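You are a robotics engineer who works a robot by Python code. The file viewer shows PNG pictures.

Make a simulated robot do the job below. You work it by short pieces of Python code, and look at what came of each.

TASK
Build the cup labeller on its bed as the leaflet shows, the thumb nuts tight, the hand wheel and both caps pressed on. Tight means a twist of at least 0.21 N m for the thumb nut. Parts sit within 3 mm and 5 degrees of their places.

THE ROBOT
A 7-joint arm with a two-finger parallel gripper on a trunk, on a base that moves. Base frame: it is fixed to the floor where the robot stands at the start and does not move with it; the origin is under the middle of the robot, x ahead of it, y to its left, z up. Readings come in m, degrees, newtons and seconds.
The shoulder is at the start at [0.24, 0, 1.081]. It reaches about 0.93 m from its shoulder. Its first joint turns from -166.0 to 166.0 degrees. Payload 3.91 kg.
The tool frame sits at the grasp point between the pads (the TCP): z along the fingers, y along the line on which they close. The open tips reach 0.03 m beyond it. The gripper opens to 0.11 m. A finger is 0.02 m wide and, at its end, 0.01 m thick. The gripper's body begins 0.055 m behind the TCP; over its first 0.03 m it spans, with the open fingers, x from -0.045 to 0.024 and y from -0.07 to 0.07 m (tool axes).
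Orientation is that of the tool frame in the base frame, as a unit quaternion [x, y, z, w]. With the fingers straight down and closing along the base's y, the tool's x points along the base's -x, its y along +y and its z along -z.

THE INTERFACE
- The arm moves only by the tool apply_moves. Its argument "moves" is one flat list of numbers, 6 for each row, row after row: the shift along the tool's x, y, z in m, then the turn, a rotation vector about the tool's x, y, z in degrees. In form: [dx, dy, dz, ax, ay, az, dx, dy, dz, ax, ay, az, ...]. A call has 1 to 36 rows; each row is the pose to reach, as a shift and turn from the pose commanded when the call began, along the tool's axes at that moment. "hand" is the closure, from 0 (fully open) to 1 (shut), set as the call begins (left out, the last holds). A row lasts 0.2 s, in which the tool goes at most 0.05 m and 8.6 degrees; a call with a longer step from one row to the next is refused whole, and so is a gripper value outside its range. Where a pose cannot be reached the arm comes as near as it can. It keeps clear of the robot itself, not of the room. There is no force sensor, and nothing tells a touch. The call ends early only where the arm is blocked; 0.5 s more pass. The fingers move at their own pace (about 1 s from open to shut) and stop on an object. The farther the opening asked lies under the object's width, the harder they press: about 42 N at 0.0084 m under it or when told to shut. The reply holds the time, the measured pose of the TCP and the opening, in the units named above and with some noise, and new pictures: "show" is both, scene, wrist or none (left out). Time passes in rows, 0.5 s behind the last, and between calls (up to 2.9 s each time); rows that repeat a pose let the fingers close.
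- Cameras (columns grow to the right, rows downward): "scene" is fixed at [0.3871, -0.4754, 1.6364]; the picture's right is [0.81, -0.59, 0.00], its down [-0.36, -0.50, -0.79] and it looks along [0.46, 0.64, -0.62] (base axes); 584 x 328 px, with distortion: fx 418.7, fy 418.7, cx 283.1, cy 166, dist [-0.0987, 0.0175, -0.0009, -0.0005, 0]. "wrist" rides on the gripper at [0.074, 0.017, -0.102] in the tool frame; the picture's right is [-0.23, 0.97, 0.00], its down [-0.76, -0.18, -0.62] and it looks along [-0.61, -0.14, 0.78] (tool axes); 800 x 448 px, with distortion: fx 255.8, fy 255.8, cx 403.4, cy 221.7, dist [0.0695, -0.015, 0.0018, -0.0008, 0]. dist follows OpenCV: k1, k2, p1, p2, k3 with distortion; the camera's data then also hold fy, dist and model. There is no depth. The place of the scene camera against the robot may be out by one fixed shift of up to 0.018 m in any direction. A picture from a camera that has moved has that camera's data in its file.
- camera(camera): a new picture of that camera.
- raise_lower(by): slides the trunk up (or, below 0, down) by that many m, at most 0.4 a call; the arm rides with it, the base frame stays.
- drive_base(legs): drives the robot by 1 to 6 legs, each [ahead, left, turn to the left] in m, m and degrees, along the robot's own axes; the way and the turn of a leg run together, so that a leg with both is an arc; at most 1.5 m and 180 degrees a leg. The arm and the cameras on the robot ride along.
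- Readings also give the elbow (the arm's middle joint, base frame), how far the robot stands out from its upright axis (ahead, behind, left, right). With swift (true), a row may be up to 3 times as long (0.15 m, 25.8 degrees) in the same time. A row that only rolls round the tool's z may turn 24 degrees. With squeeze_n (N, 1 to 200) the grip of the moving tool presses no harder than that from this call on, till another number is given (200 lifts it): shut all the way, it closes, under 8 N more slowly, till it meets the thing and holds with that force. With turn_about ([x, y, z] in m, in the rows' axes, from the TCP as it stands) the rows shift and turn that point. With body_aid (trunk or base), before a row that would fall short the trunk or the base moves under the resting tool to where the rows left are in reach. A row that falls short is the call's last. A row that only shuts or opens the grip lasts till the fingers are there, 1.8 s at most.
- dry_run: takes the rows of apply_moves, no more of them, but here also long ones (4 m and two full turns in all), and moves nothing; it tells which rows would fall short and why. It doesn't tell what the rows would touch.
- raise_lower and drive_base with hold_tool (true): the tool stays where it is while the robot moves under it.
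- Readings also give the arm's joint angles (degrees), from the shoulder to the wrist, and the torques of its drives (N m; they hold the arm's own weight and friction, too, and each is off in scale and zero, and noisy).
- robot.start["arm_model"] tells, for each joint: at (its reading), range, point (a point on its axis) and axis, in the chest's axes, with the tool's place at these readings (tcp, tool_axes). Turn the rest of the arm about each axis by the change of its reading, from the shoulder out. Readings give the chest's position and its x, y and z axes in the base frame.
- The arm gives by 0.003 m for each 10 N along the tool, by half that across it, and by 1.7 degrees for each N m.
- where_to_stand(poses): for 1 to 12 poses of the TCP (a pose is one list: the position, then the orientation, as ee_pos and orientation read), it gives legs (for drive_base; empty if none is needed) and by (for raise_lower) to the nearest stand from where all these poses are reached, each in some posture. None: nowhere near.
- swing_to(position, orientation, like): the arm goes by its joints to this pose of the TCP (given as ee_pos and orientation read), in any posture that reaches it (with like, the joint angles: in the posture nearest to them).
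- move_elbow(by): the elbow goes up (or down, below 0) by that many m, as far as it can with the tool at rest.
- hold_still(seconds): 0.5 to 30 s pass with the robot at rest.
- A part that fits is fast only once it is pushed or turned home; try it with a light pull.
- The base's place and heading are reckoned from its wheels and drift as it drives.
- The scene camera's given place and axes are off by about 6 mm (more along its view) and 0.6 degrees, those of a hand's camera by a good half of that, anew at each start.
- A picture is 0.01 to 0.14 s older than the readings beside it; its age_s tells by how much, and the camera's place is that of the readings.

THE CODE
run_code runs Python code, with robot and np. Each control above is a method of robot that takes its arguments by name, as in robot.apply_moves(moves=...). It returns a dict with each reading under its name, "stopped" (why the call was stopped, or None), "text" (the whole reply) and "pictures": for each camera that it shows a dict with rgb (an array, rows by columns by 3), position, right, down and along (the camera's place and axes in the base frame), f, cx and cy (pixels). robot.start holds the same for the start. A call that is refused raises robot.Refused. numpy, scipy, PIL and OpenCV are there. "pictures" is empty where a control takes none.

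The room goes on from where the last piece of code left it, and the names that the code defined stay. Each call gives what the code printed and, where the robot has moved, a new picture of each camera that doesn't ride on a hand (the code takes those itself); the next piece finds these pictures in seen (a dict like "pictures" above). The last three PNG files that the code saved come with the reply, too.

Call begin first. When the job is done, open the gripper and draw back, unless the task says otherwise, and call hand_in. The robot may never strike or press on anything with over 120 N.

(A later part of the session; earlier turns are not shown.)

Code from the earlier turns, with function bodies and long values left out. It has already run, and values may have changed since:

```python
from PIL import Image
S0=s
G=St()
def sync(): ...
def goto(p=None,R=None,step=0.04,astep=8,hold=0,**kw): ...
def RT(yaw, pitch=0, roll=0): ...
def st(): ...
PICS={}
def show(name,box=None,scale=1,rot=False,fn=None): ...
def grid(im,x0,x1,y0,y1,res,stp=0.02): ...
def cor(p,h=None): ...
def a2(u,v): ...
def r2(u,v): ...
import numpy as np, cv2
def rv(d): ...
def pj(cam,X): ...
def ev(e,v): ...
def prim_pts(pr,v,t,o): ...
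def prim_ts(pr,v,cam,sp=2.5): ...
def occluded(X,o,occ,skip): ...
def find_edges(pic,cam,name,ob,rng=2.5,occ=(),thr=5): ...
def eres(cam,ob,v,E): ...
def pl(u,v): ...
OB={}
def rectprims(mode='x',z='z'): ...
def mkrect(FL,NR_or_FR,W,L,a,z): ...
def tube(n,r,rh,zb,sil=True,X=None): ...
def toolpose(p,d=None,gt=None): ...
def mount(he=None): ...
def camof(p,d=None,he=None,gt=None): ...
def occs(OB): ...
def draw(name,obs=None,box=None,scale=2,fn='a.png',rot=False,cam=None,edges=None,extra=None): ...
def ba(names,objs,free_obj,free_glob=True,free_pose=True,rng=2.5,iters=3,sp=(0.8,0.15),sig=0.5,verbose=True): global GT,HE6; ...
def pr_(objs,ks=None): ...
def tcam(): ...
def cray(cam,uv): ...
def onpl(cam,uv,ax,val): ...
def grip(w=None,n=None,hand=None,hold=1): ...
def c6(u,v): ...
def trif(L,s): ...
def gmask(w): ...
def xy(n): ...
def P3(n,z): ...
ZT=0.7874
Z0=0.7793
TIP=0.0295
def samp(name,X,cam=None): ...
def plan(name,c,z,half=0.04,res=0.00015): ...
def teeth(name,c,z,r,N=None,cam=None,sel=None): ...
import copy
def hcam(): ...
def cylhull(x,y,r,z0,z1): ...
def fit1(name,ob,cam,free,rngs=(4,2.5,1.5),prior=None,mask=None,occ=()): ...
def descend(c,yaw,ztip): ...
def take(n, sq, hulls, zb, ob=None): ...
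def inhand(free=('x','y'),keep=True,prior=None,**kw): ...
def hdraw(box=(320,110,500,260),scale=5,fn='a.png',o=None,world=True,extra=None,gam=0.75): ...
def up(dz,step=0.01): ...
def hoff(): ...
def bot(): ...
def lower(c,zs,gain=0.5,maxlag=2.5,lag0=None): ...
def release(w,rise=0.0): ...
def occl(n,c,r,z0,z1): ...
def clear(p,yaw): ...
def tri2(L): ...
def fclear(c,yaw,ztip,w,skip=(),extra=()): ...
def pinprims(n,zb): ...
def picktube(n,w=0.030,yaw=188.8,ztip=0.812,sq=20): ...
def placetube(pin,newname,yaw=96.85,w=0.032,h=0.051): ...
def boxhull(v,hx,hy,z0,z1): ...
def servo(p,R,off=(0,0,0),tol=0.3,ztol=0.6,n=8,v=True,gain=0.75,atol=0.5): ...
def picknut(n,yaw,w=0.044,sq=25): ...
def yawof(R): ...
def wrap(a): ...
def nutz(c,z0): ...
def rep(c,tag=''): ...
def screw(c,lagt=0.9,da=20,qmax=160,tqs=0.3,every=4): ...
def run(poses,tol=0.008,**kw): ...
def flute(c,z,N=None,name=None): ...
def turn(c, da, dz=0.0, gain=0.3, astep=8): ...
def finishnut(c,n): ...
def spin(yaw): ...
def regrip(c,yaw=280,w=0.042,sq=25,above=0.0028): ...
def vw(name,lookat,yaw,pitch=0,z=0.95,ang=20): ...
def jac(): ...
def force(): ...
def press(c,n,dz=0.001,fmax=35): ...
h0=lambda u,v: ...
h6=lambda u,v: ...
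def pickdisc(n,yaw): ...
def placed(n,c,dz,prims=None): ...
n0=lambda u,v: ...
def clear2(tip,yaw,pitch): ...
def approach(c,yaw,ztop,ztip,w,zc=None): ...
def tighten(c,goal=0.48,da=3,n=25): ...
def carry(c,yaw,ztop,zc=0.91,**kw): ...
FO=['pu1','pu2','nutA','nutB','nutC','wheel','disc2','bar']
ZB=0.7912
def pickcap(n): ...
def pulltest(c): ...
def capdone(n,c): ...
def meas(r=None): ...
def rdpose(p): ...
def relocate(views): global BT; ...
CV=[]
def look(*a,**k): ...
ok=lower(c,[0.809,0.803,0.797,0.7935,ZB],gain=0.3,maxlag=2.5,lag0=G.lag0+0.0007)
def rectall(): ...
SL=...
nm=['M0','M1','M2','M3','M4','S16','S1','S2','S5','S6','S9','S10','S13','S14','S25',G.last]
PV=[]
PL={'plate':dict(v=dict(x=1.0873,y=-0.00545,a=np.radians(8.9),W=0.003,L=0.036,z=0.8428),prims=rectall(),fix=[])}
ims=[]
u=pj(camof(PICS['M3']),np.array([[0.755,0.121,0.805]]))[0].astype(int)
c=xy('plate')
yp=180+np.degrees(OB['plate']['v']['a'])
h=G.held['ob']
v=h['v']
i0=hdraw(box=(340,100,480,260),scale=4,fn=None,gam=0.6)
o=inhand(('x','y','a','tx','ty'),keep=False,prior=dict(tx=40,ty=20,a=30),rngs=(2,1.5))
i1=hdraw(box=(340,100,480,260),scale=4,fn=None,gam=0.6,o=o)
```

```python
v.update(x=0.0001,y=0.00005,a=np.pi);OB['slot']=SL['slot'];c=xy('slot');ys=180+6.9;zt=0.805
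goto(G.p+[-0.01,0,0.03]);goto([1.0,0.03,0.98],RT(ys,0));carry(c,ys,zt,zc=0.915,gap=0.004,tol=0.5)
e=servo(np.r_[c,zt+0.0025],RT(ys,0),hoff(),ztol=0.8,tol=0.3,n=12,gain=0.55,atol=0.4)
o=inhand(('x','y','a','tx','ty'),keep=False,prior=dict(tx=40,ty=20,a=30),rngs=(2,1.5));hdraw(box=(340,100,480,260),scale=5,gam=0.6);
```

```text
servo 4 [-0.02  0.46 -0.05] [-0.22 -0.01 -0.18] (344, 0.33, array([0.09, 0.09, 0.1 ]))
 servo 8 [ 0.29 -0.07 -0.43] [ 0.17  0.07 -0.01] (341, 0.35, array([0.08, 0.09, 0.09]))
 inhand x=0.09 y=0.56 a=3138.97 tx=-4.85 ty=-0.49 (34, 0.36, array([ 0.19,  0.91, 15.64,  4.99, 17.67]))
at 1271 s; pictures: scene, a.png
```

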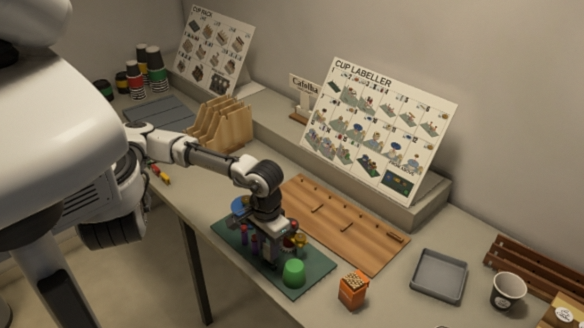

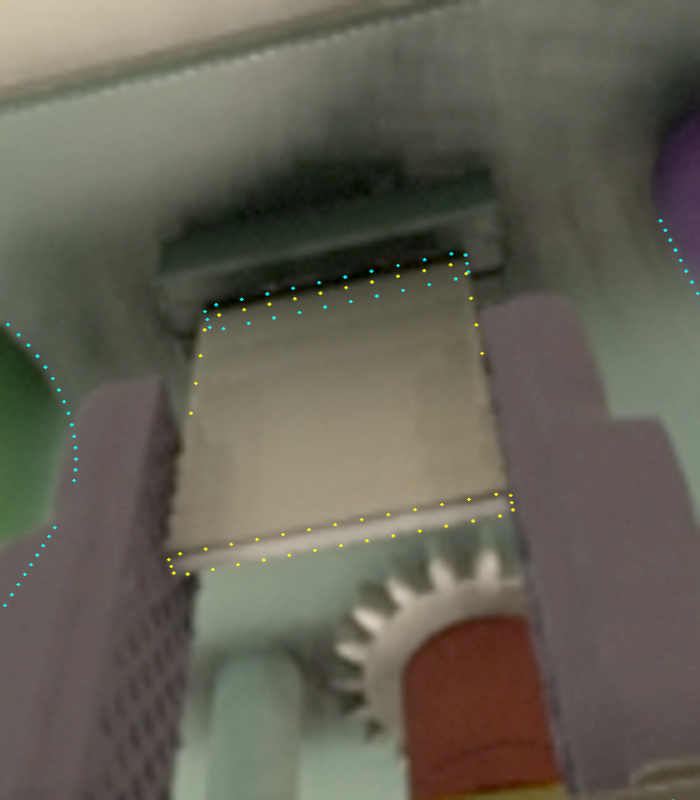

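```python
v.update(x=0.0002,y=0.0002);G.tq0=np.array(G.r['joint torques'])
ok=lower(c,[zt+0.001,zt-0.0005,zt-0.002,zt-0.004,zt-0.007],gain=0.3,maxlag=1.8);print(force());o=inhand(('x','y','a','tx','ty'),keep=False,prior=dict(tx=40,ty=20,a=30),rngs=(2,1.5));hdraw(box=(340,100,480,260),scale=4,gam=0.6);
```

```text
z 806.0 lag -0.33 rlag 0.86 e [0.24 0.02] (342, 0.36) 0.0352 [13.44, -8.67, 2.14]
  z 804.5 lag 0.03 rlag 1.26 e [ 0.14 -0.06] (343, 0.33) 0.0352 [13.65, -8.8, 2.27]
  z 803.0 lag -0.51 rlag 0.66 e [ 0.09 -0.15] (339, 0.37) 0.0352 [13.25, -8.4, 2.46]
  z 801.0 lag -0.86 rlag -0.04 e [ 0.04 -0.15] (333, 0.36) 0.0352 [13.27, -8.81, 2.35]
  z 798.0 lag -1.36 rlag -1.34 e [-0.68  0.44] (332, 0.4) 0.0352 [13.62, -9.02, 2.32]
[ 0.2771 -0.0294  0.9359]
 inhand x=0.04 y=0.10 a=3138.57 tx=-33.48 ty=1.38 (34, 0.37, array([ 0.19,  0.93, 17.16,  5.28, 18.15]))
at 1273 s; pictures: scene, a.png
```

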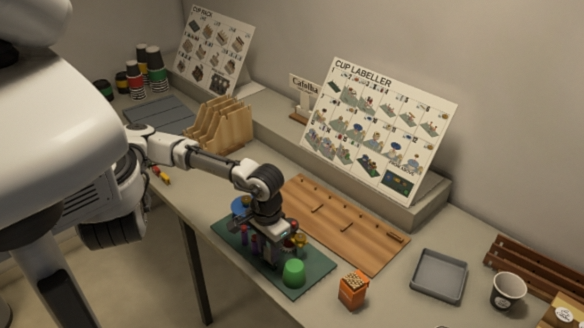

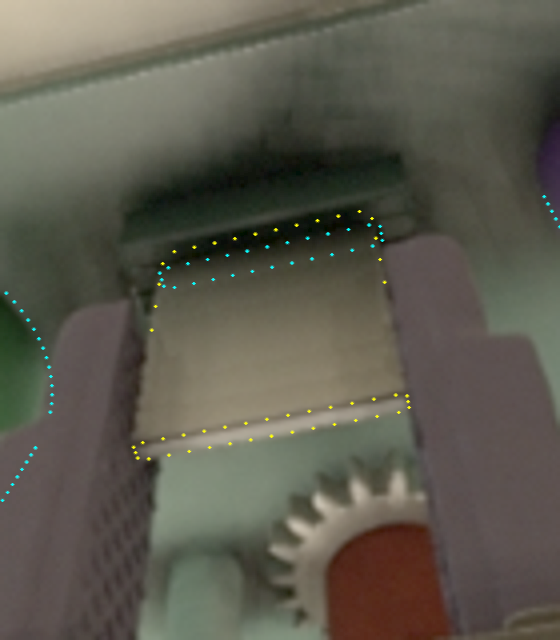

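```python
ok=lower(c,[0.794,0.792,0.7905,0.789],gain=0.3,maxlag=1.5,lag0=G.lag0-0.001);print(force(),bot())
goto(G.p+[0,0,0.0008],hold=1);release(0.046);goto(G.p+[0,0,0.10],step=0.015,hold=1);grip(0.11,n=200);del OB['slot']
FV=[]
for la,yaw,pt,z in(((0.78,0.14,0.82),187,-12,0.96),((0.78,0.11,0.82),255,0,0.955),((0.78,0.18,0.82),110,0,0.955),((0.80,0.15,0.82),20,0,0.955),((0.79,0.25,0.82),150,0,0.96)):
    FV.append(vw(f'E{len(FV)}',la,yaw,pt,z=z,ang=26))
OB['plate']=dict(v=dict(x=c[0],y=c[1],a=np.radians(6.9),W=0.0025,L=0.036,z=ZB+0.056),prims=rectall(),fix=['W','L'])
OB['cone']['v'].update(tx=0.,ty=0.);OB['cone']['fix']=['zb','r','rb']
FO=['plate','cone','cap1','cap2','pu1','pu2','nutA','nutB','nutC','wheel','disc2','bar']
for rng in(4,3,2,1.5): ba(FV,OB,FO,free_glob=False,rng=rng,iters=2,sp=(0.8,0.08),verbose=rng==1.5)
pr_(OB,FO);show('E0',box=(130,0,700,260),scale=2.4,rot=True,fn='a.png')
```

```text
z 794.0 lag -0.42 rlag -1.24 e [-0.57  0.54] (322, 0.35) 0.0352 [13.75, -8.89, 2.1]
  z 792.0 lag 0.02 rlag -1.04 e [-0.03  0.6 ] (322, 0.35) 0.0352 [12.92, -7.74, 3.09]
  z 790.5 lag -0.22 rlag -0.04 e [0.04 0.63] (321, 0.4) 0.0352 [13.49, -8.41, 2.75]
  z 789.0 lag 1.23 rlag 1.46 e [-0.17  0.53] (332, 0.4) 0.0352 [13.18, -6.95, 2.81]
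[-2.7408  0.7716 -2.9623] [0.7552 0.1208 0.7902]
REPLY ['out of reach, approached as far as the arm can: row 1 (row 1: joint 4 at its end (1 is at the shoulder); short by 0.006 m and 1.0 degrees)']
OFF None [ 33.9164 -12.1081  -5.7   ] 7.075656068745688 [-66.7, 82.8, 84.3, 146.7, -85.8, -98.0, -78.7] [1.48, 13.31, -7.98, 0.18, 0.03, -0.23, 0.1]
Traceback (most recent call last):
  File "code122", line 6, in <module>
    FV.append(vw(f'E{len(FV)}',la,yaw,pt,z=z,ang=26))
              ~~^^^^^^^^^^^^^^^^^^^^^^^^^^^^^^^^^^^^
  File "code69", line 6, in vw
    cam=np.array(lookat)-d*(lookat[2]-z-co[2])/d[2];goto(cam-co,R,hold=1);look(name);print(name,G.p,PICS[name]['q'],PICS[name]['d'].round(1));return name
                                                    ~~~~^^^^^^^^^^^^^^^^^
  File "code4", line 42, in goto
    return run(ps,**kw)
  File "code61", line 13, in run
    raise RuntimeError('move ended off its aim')
RuntimeError: move ended off its aim
at 1280 s; pictures: scene
```

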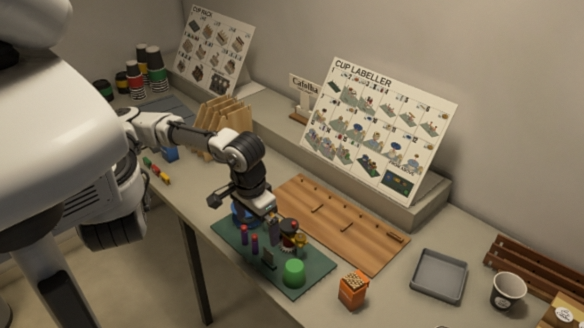

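```python
G.r=robot.hold_still(seconds=0.5);sync();goto([0.76,0.14,0.96],RT(187,0),hold=1);st();look('E0');FV=['E0']
for la,yaw,pt,z in(((0.785,0.11,0.82),255,0,0.955),((0.78,0.18,0.82),110,0,0.955),((0.78,0.15,0.82),20,0,0.955),((0.79,0.25,0.82),150,0,0.96)):
    FV.append(vw(f'E{len(FV)}',la,yaw,pt,z=z,ang=26))
OB['plate']=dict(v=dict(x=c[0],y=c[1],a=np.radians(6.9),W=0.0025,L=0.036,z=ZB+0.056),prims=rectall(),fix=['W','L'])
OB['cone']['v'].update(tx=0.,ty=0.);OB['cone']['fix']=['zb','r','rb']
FO=['plate','cone','cap1','cap2','pu1','pu2','nutA','nutB','nutC','wheel','disc2','bar']
for rng in(4,3,2,1.5): ba(FV,OB,FO,free_glob=False,rng=rng,iters=2,sp=(0.8,0.08),verbose=rng==1.5)
pr_(OB,FO);show('E0',box=(130,0,700,260),scale=2.4,rot=True,fn='a.png');show('E3',box=(130,0,700,260),scale=2.2,fn='b.png')
```

```text
t 1281.8 pos [0.7594 0.142  0.9618] err [-0.6214  1.9918  1.8   ] aerr [ 0.01 -0.11 -0.06] w 0.1097 
 q [-64.9, 86.0, 83.4, 138.3, -92.1, -97.4, -73.1] tq [1.49, 13.86, -8.74, -0.05, 0.16, -0.1, 0.01] elbow [0.5844, 0.4545, 1.1192]
E1 [0.765  0.0718 0.955 ] (286, 0.37, array([0.18, 0.21, 0.22])) [ 0.1  0.2  0.6  0.  -0.  -0. ]
E2 [0.7745 0.2228 0.955 ] (407, 0.15, array([0.1 , 0.14, 0.18])) [-0.5 -0.7  0.3  0.1 -0.  -0. ]
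E3 [0.8228 0.1555 0.955 ] (408, 0.17, array([0.15, 0.14, 0.13])) [ 0.8 -0.4  0.3 -0.  -0.   0. ]
E4 [0.7565 0.281  0.96  ] (247, 0.17, array([0.21, 0.19, 0.25])) [-0.3 -0.1 -0.9 -0.  -0.   0.1]
n 1770 med 0.174
plate x=754.8±0.17 y=121.9±0.23 a=118.8±2.92 W=2.5 L=36.0 z=846.7±0.34
cone x=779.0±0.18 y=45.4±0.18 z=846.6±0.32 r=21.6 rb=30.4 zb=791.2 tx=-13.0±2.55 ty=-2.3±2.59
cap1 x=745.3±0.19 y=218.9±0.21 z=854.8±0.55 r=7.7±0.21 zb=841.5
cap2 x=750.4±0.23 y=176.2±0.23 z=854.9±0.65 r=7.8±0.26 zb=841.5
pu1 x=745.4±0.16 y=219.6±0.19 z=841.0±0.51 r=9.2±0.10 rh=4.3
pu2 x=749.7±0.17 y=176.1±0.20 z=840.3±0.51 r=9.3±0.11 rh=4.3
nutA x=838.3±0.19 y=99.1±0.18 z=861.9±0.29 r=14.8±0.10 rh=4.5
nutB x=823.2±0.16 y=225.2±0.17 z=861.9±0.27 r=14.8±0.08 rh=4.5
nutC x=800.0±0.15 y=293.0±0.17 z=871.5±0.24 r=14.8±0.07 rh=4.5
wheel x=833.3±0.17 y=141.3±0.17 z=874.0±0.35 r=25.7±0.16
disc2 x=800.1±0.14 y=293.3±0.16 zh=857.7 z=845.9±0.31 r=44.7±0.12 rb=11.5 rh=4.6
bar x=830.2±0.21 y=161.9±0.46 a=119.0±2.73 W=27.8±0.72 L=158.0 z=848.8±0.75 rh=4.5
at 1295 s; pictures: scene, a.png, b.png
```

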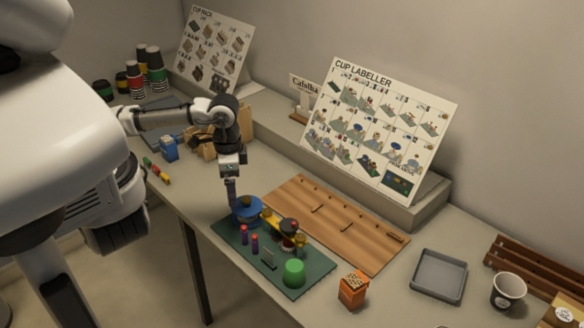

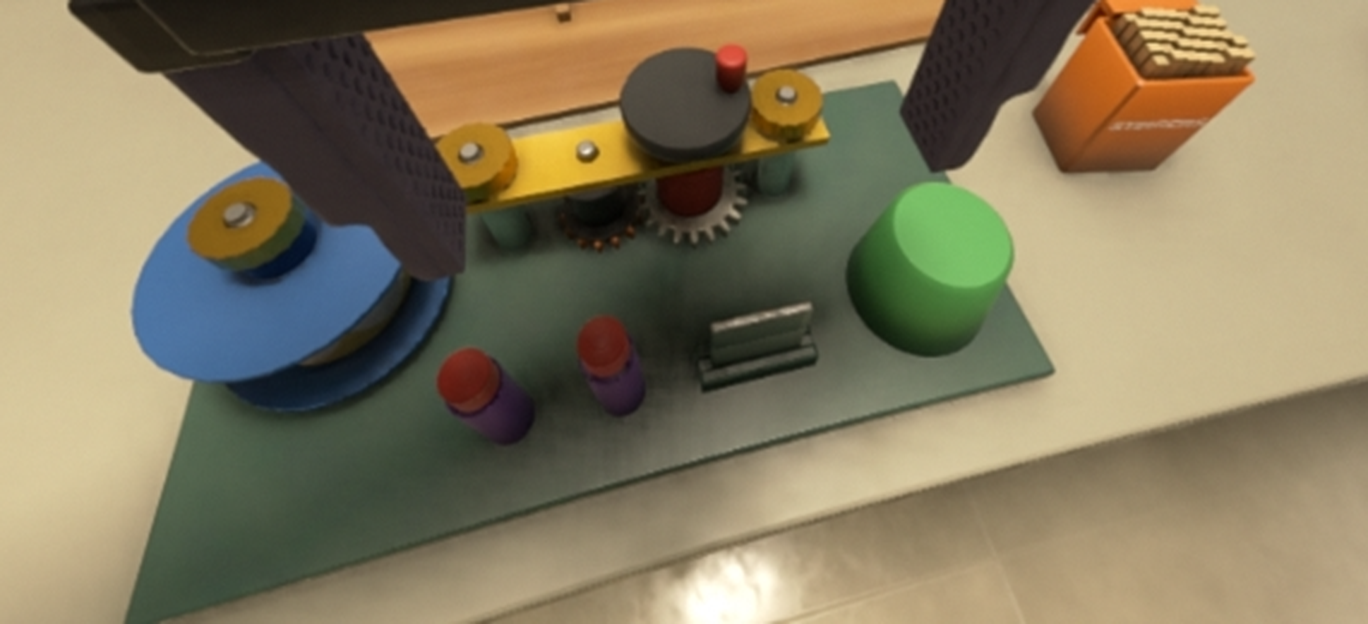

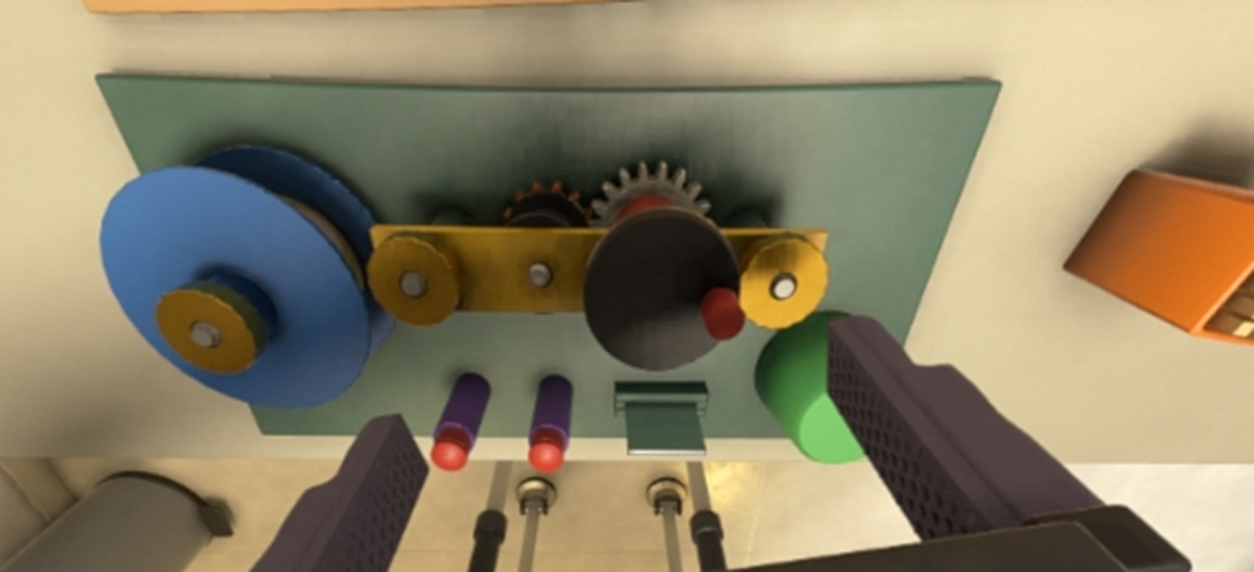

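```python
o=copy.deepcopy(OB['cone']);o['fix']=[];del o['v']['tx'],o['v']['ty'];T={'cone':o}
for rng in(2,1.5): ba(FV,T,['cone'],free_glob=False,free_pose=False,rng=rng,iters=2,verbose=False)
pr_(T)
goto([0.74,0.33,1.05],RT(170,0));goto([0.62,0.48,1.12],hold=1);st()
s1=robot.camera(camera='scene')['pictures']['scene']['rgb'];s0=S0['rgb']
d=np.abs(cv2.GaussianBlur(s1.astype('f4')*s0[:60,400:].mean()/s1[:60,400:].mean(),(0,0),0.8)-cv2.GaussianBlur(s0.astype('f4'),(0,0),0.8)).max(2)
Image.fromarray(np.vstack([s1,np.dstack([np.clip(d*4,0,255).astype('u1')]*3)])).resize((1168,1312),Image.BICUBIC).save('a.png')
```

```text
cone x=778.9±0.11 y=45.9±0.11 z=846.8±0.25 r=21.2±0.10 rb=30.0±0.13 zb=793.4±0.47
t 1297.7 pos [0.6178 0.4819 1.1199] err [-2.1998  1.9191 -0.1   ] aerr [-0.13 -0.22  0.07] w 0.1097 
 q [-117.0, 102.7, 68.9, 116.1, -111.4, -102.4, 13.0] tq [1.53, 16.27, -9.19, -1.7, 0.16, -0.2, 0.03] elbow [0.2706, 0.4305, 1.232]
at 1298 s; pictures: scene, a.png
```

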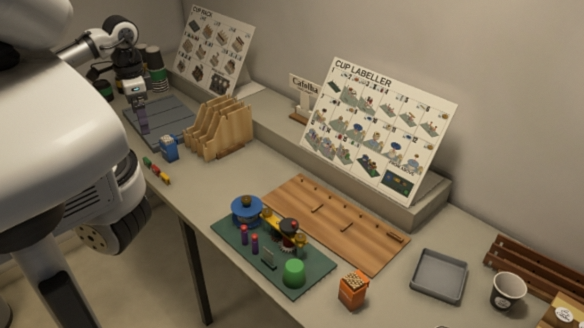

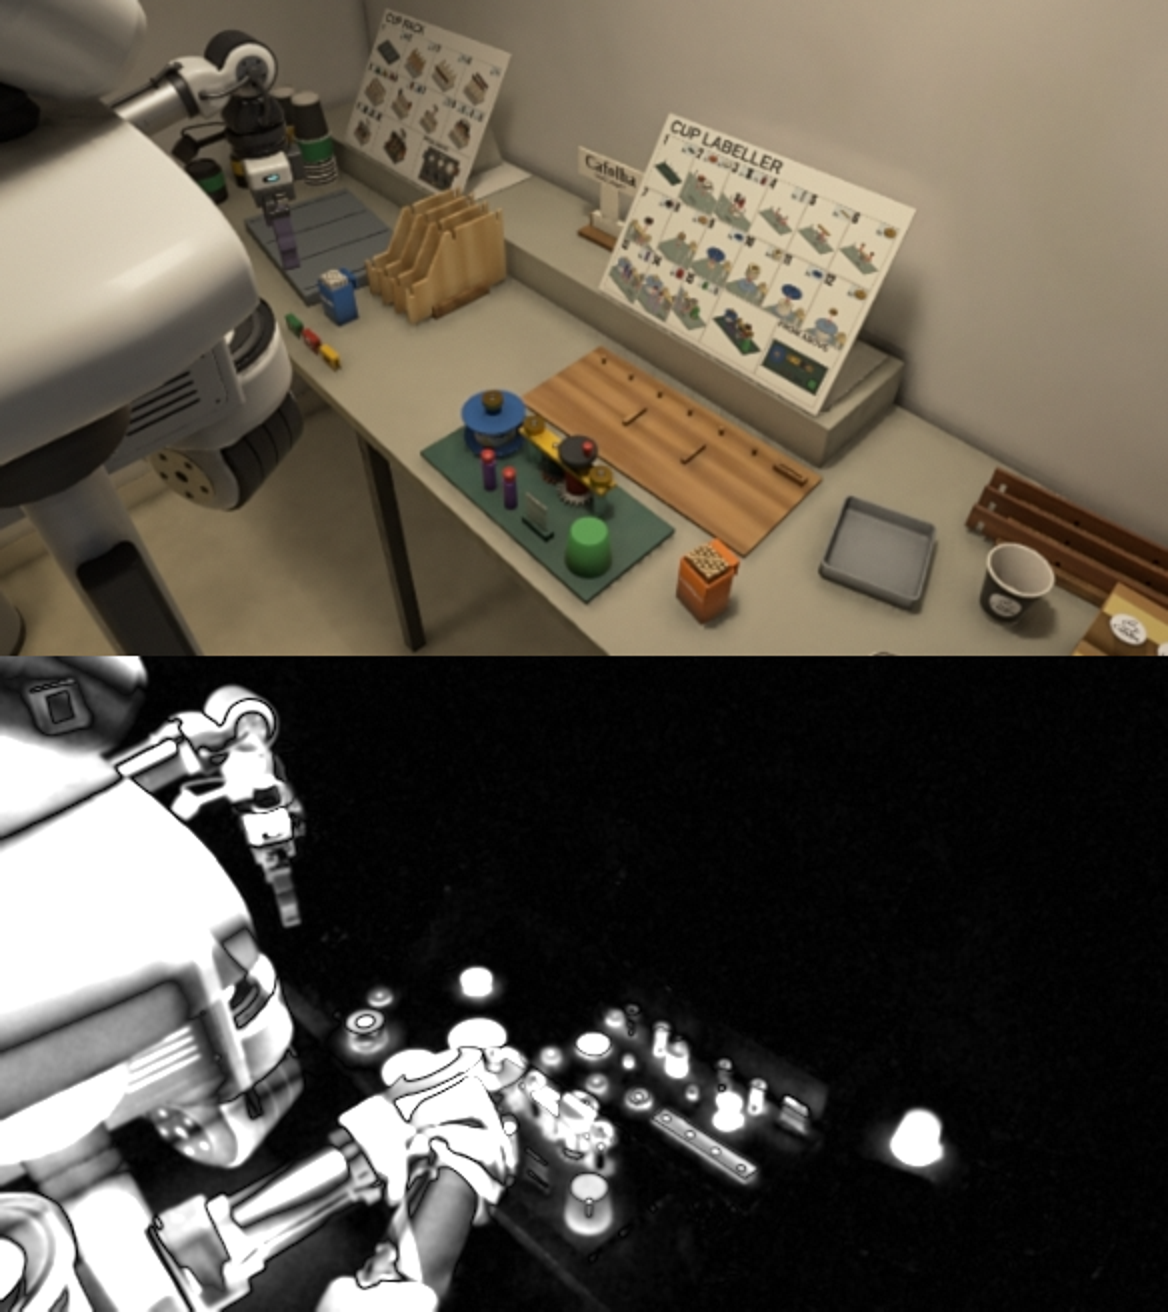

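```python
o=dict(v=dict(x=1.208,y=-0.1259,z=0.8345,r=0.0212,rb=0.030,zb=Z0+0.001),prims=OB['cone']['prims'],fix=['r','rb']);T={'cone':o}
for rng in(3,2,1.5): ba(CV+['S23','S24'],{**T,'tray':OB['tray']},['cone'],free_glob=False,rng=rng,iters=3,verbose=False,sp=(0.8,0.08))
pr_(T)
goto([0.76,0.30,1.02],RT(150,0));goto([0.76,0.20,0.96],RT(110,0));LV_=[]
for pos,yaw in(([0.745,0.10,0.935],100),([0.78,0.06,0.93],200),([0.79,0.0,0.935],260)):
    goto(pos,RT(yaw,0),hold=1);look(f'K{len(LV_)}');LV_.append(G.last)
o=copy.deepcopy(OB['cone']);o['fix']=['r','rb'];o['v'].update(r=0.0212,rb=0.030);del o['v']['tx'],o['v']['ty'];T={'cone':o}
for rng in(2,1.5): ba(LV_+FV,{**{k:x for k,x in OB.items() if k!='cone'},**T},['cone'],free_glob=False,rng=rng,iters=2,verbose=False,sp=(0.8,0.08))
pr_(T);ims=[]
for n,cc,z in(('C0',(1.208,-0.1259),Z0),('K0',xy('cone'),ZB),('E2',xy('cone'),ZB),('K2',xy('cone'),ZB)):
    u=pj(camof(PICS[n]),np.array([[cc[0],cc[1],z+0.015]]))[0].astype(int);ims.append(draw(n,{},(u[0]-50,u[1]-50,u[0]+50,u[1]+50),4,None,rot=True))
Image.fromarray((255*(np.hstack(ims)/255.)**0.6).astype('u1')).save('a.png')
goto([0.78,0.05,1.0]);goto([0.76,0.30,1.05],RT(170,0));goto([0.62,0.48,1.12],hold=1);st()
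```

```text
cone x=1206.3±0.39 y=-125.6±0.35 z=836.2±0.59 r=21.2 rb=30.0 zb=783.1±0.94
cone x=779.0±0.09 y=45.8±0.09 z=846.8±0.19 r=21.2 rb=30.0 zb=793.4±0.32
t 1312.9 pos [0.6202 0.4817 1.1237] err [0.1995 1.7119 3.7   ] aerr [-0.24 -0.09  0.19] w 0.1097 
 q [-117.1, 104.8, 69.5, 115.3, -112.9, -101.3, 13.7] tq [1.67, 16.03, -9.19, -2.1, 0.15, -0.13, 0.04] elbow [0.2696, 0.425, 1.2451]
at 1313 s; pictures: scene, a.png
```

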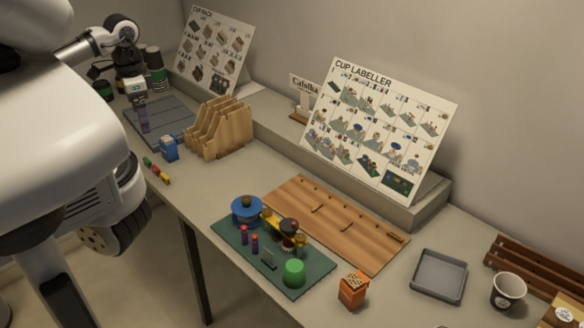

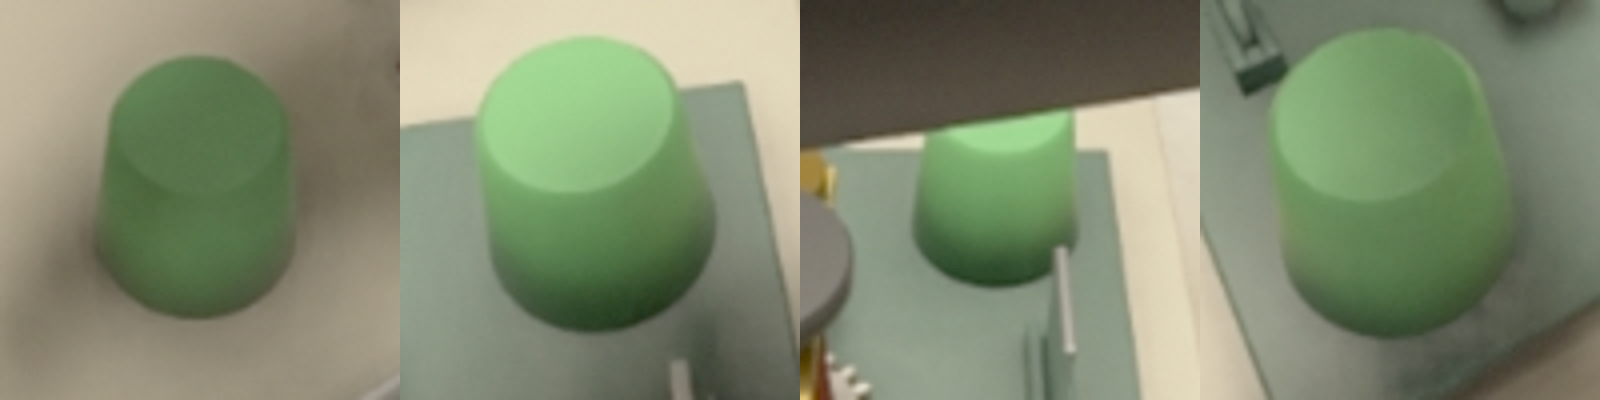

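Request:
hand_in()

```text
Handed in.
```

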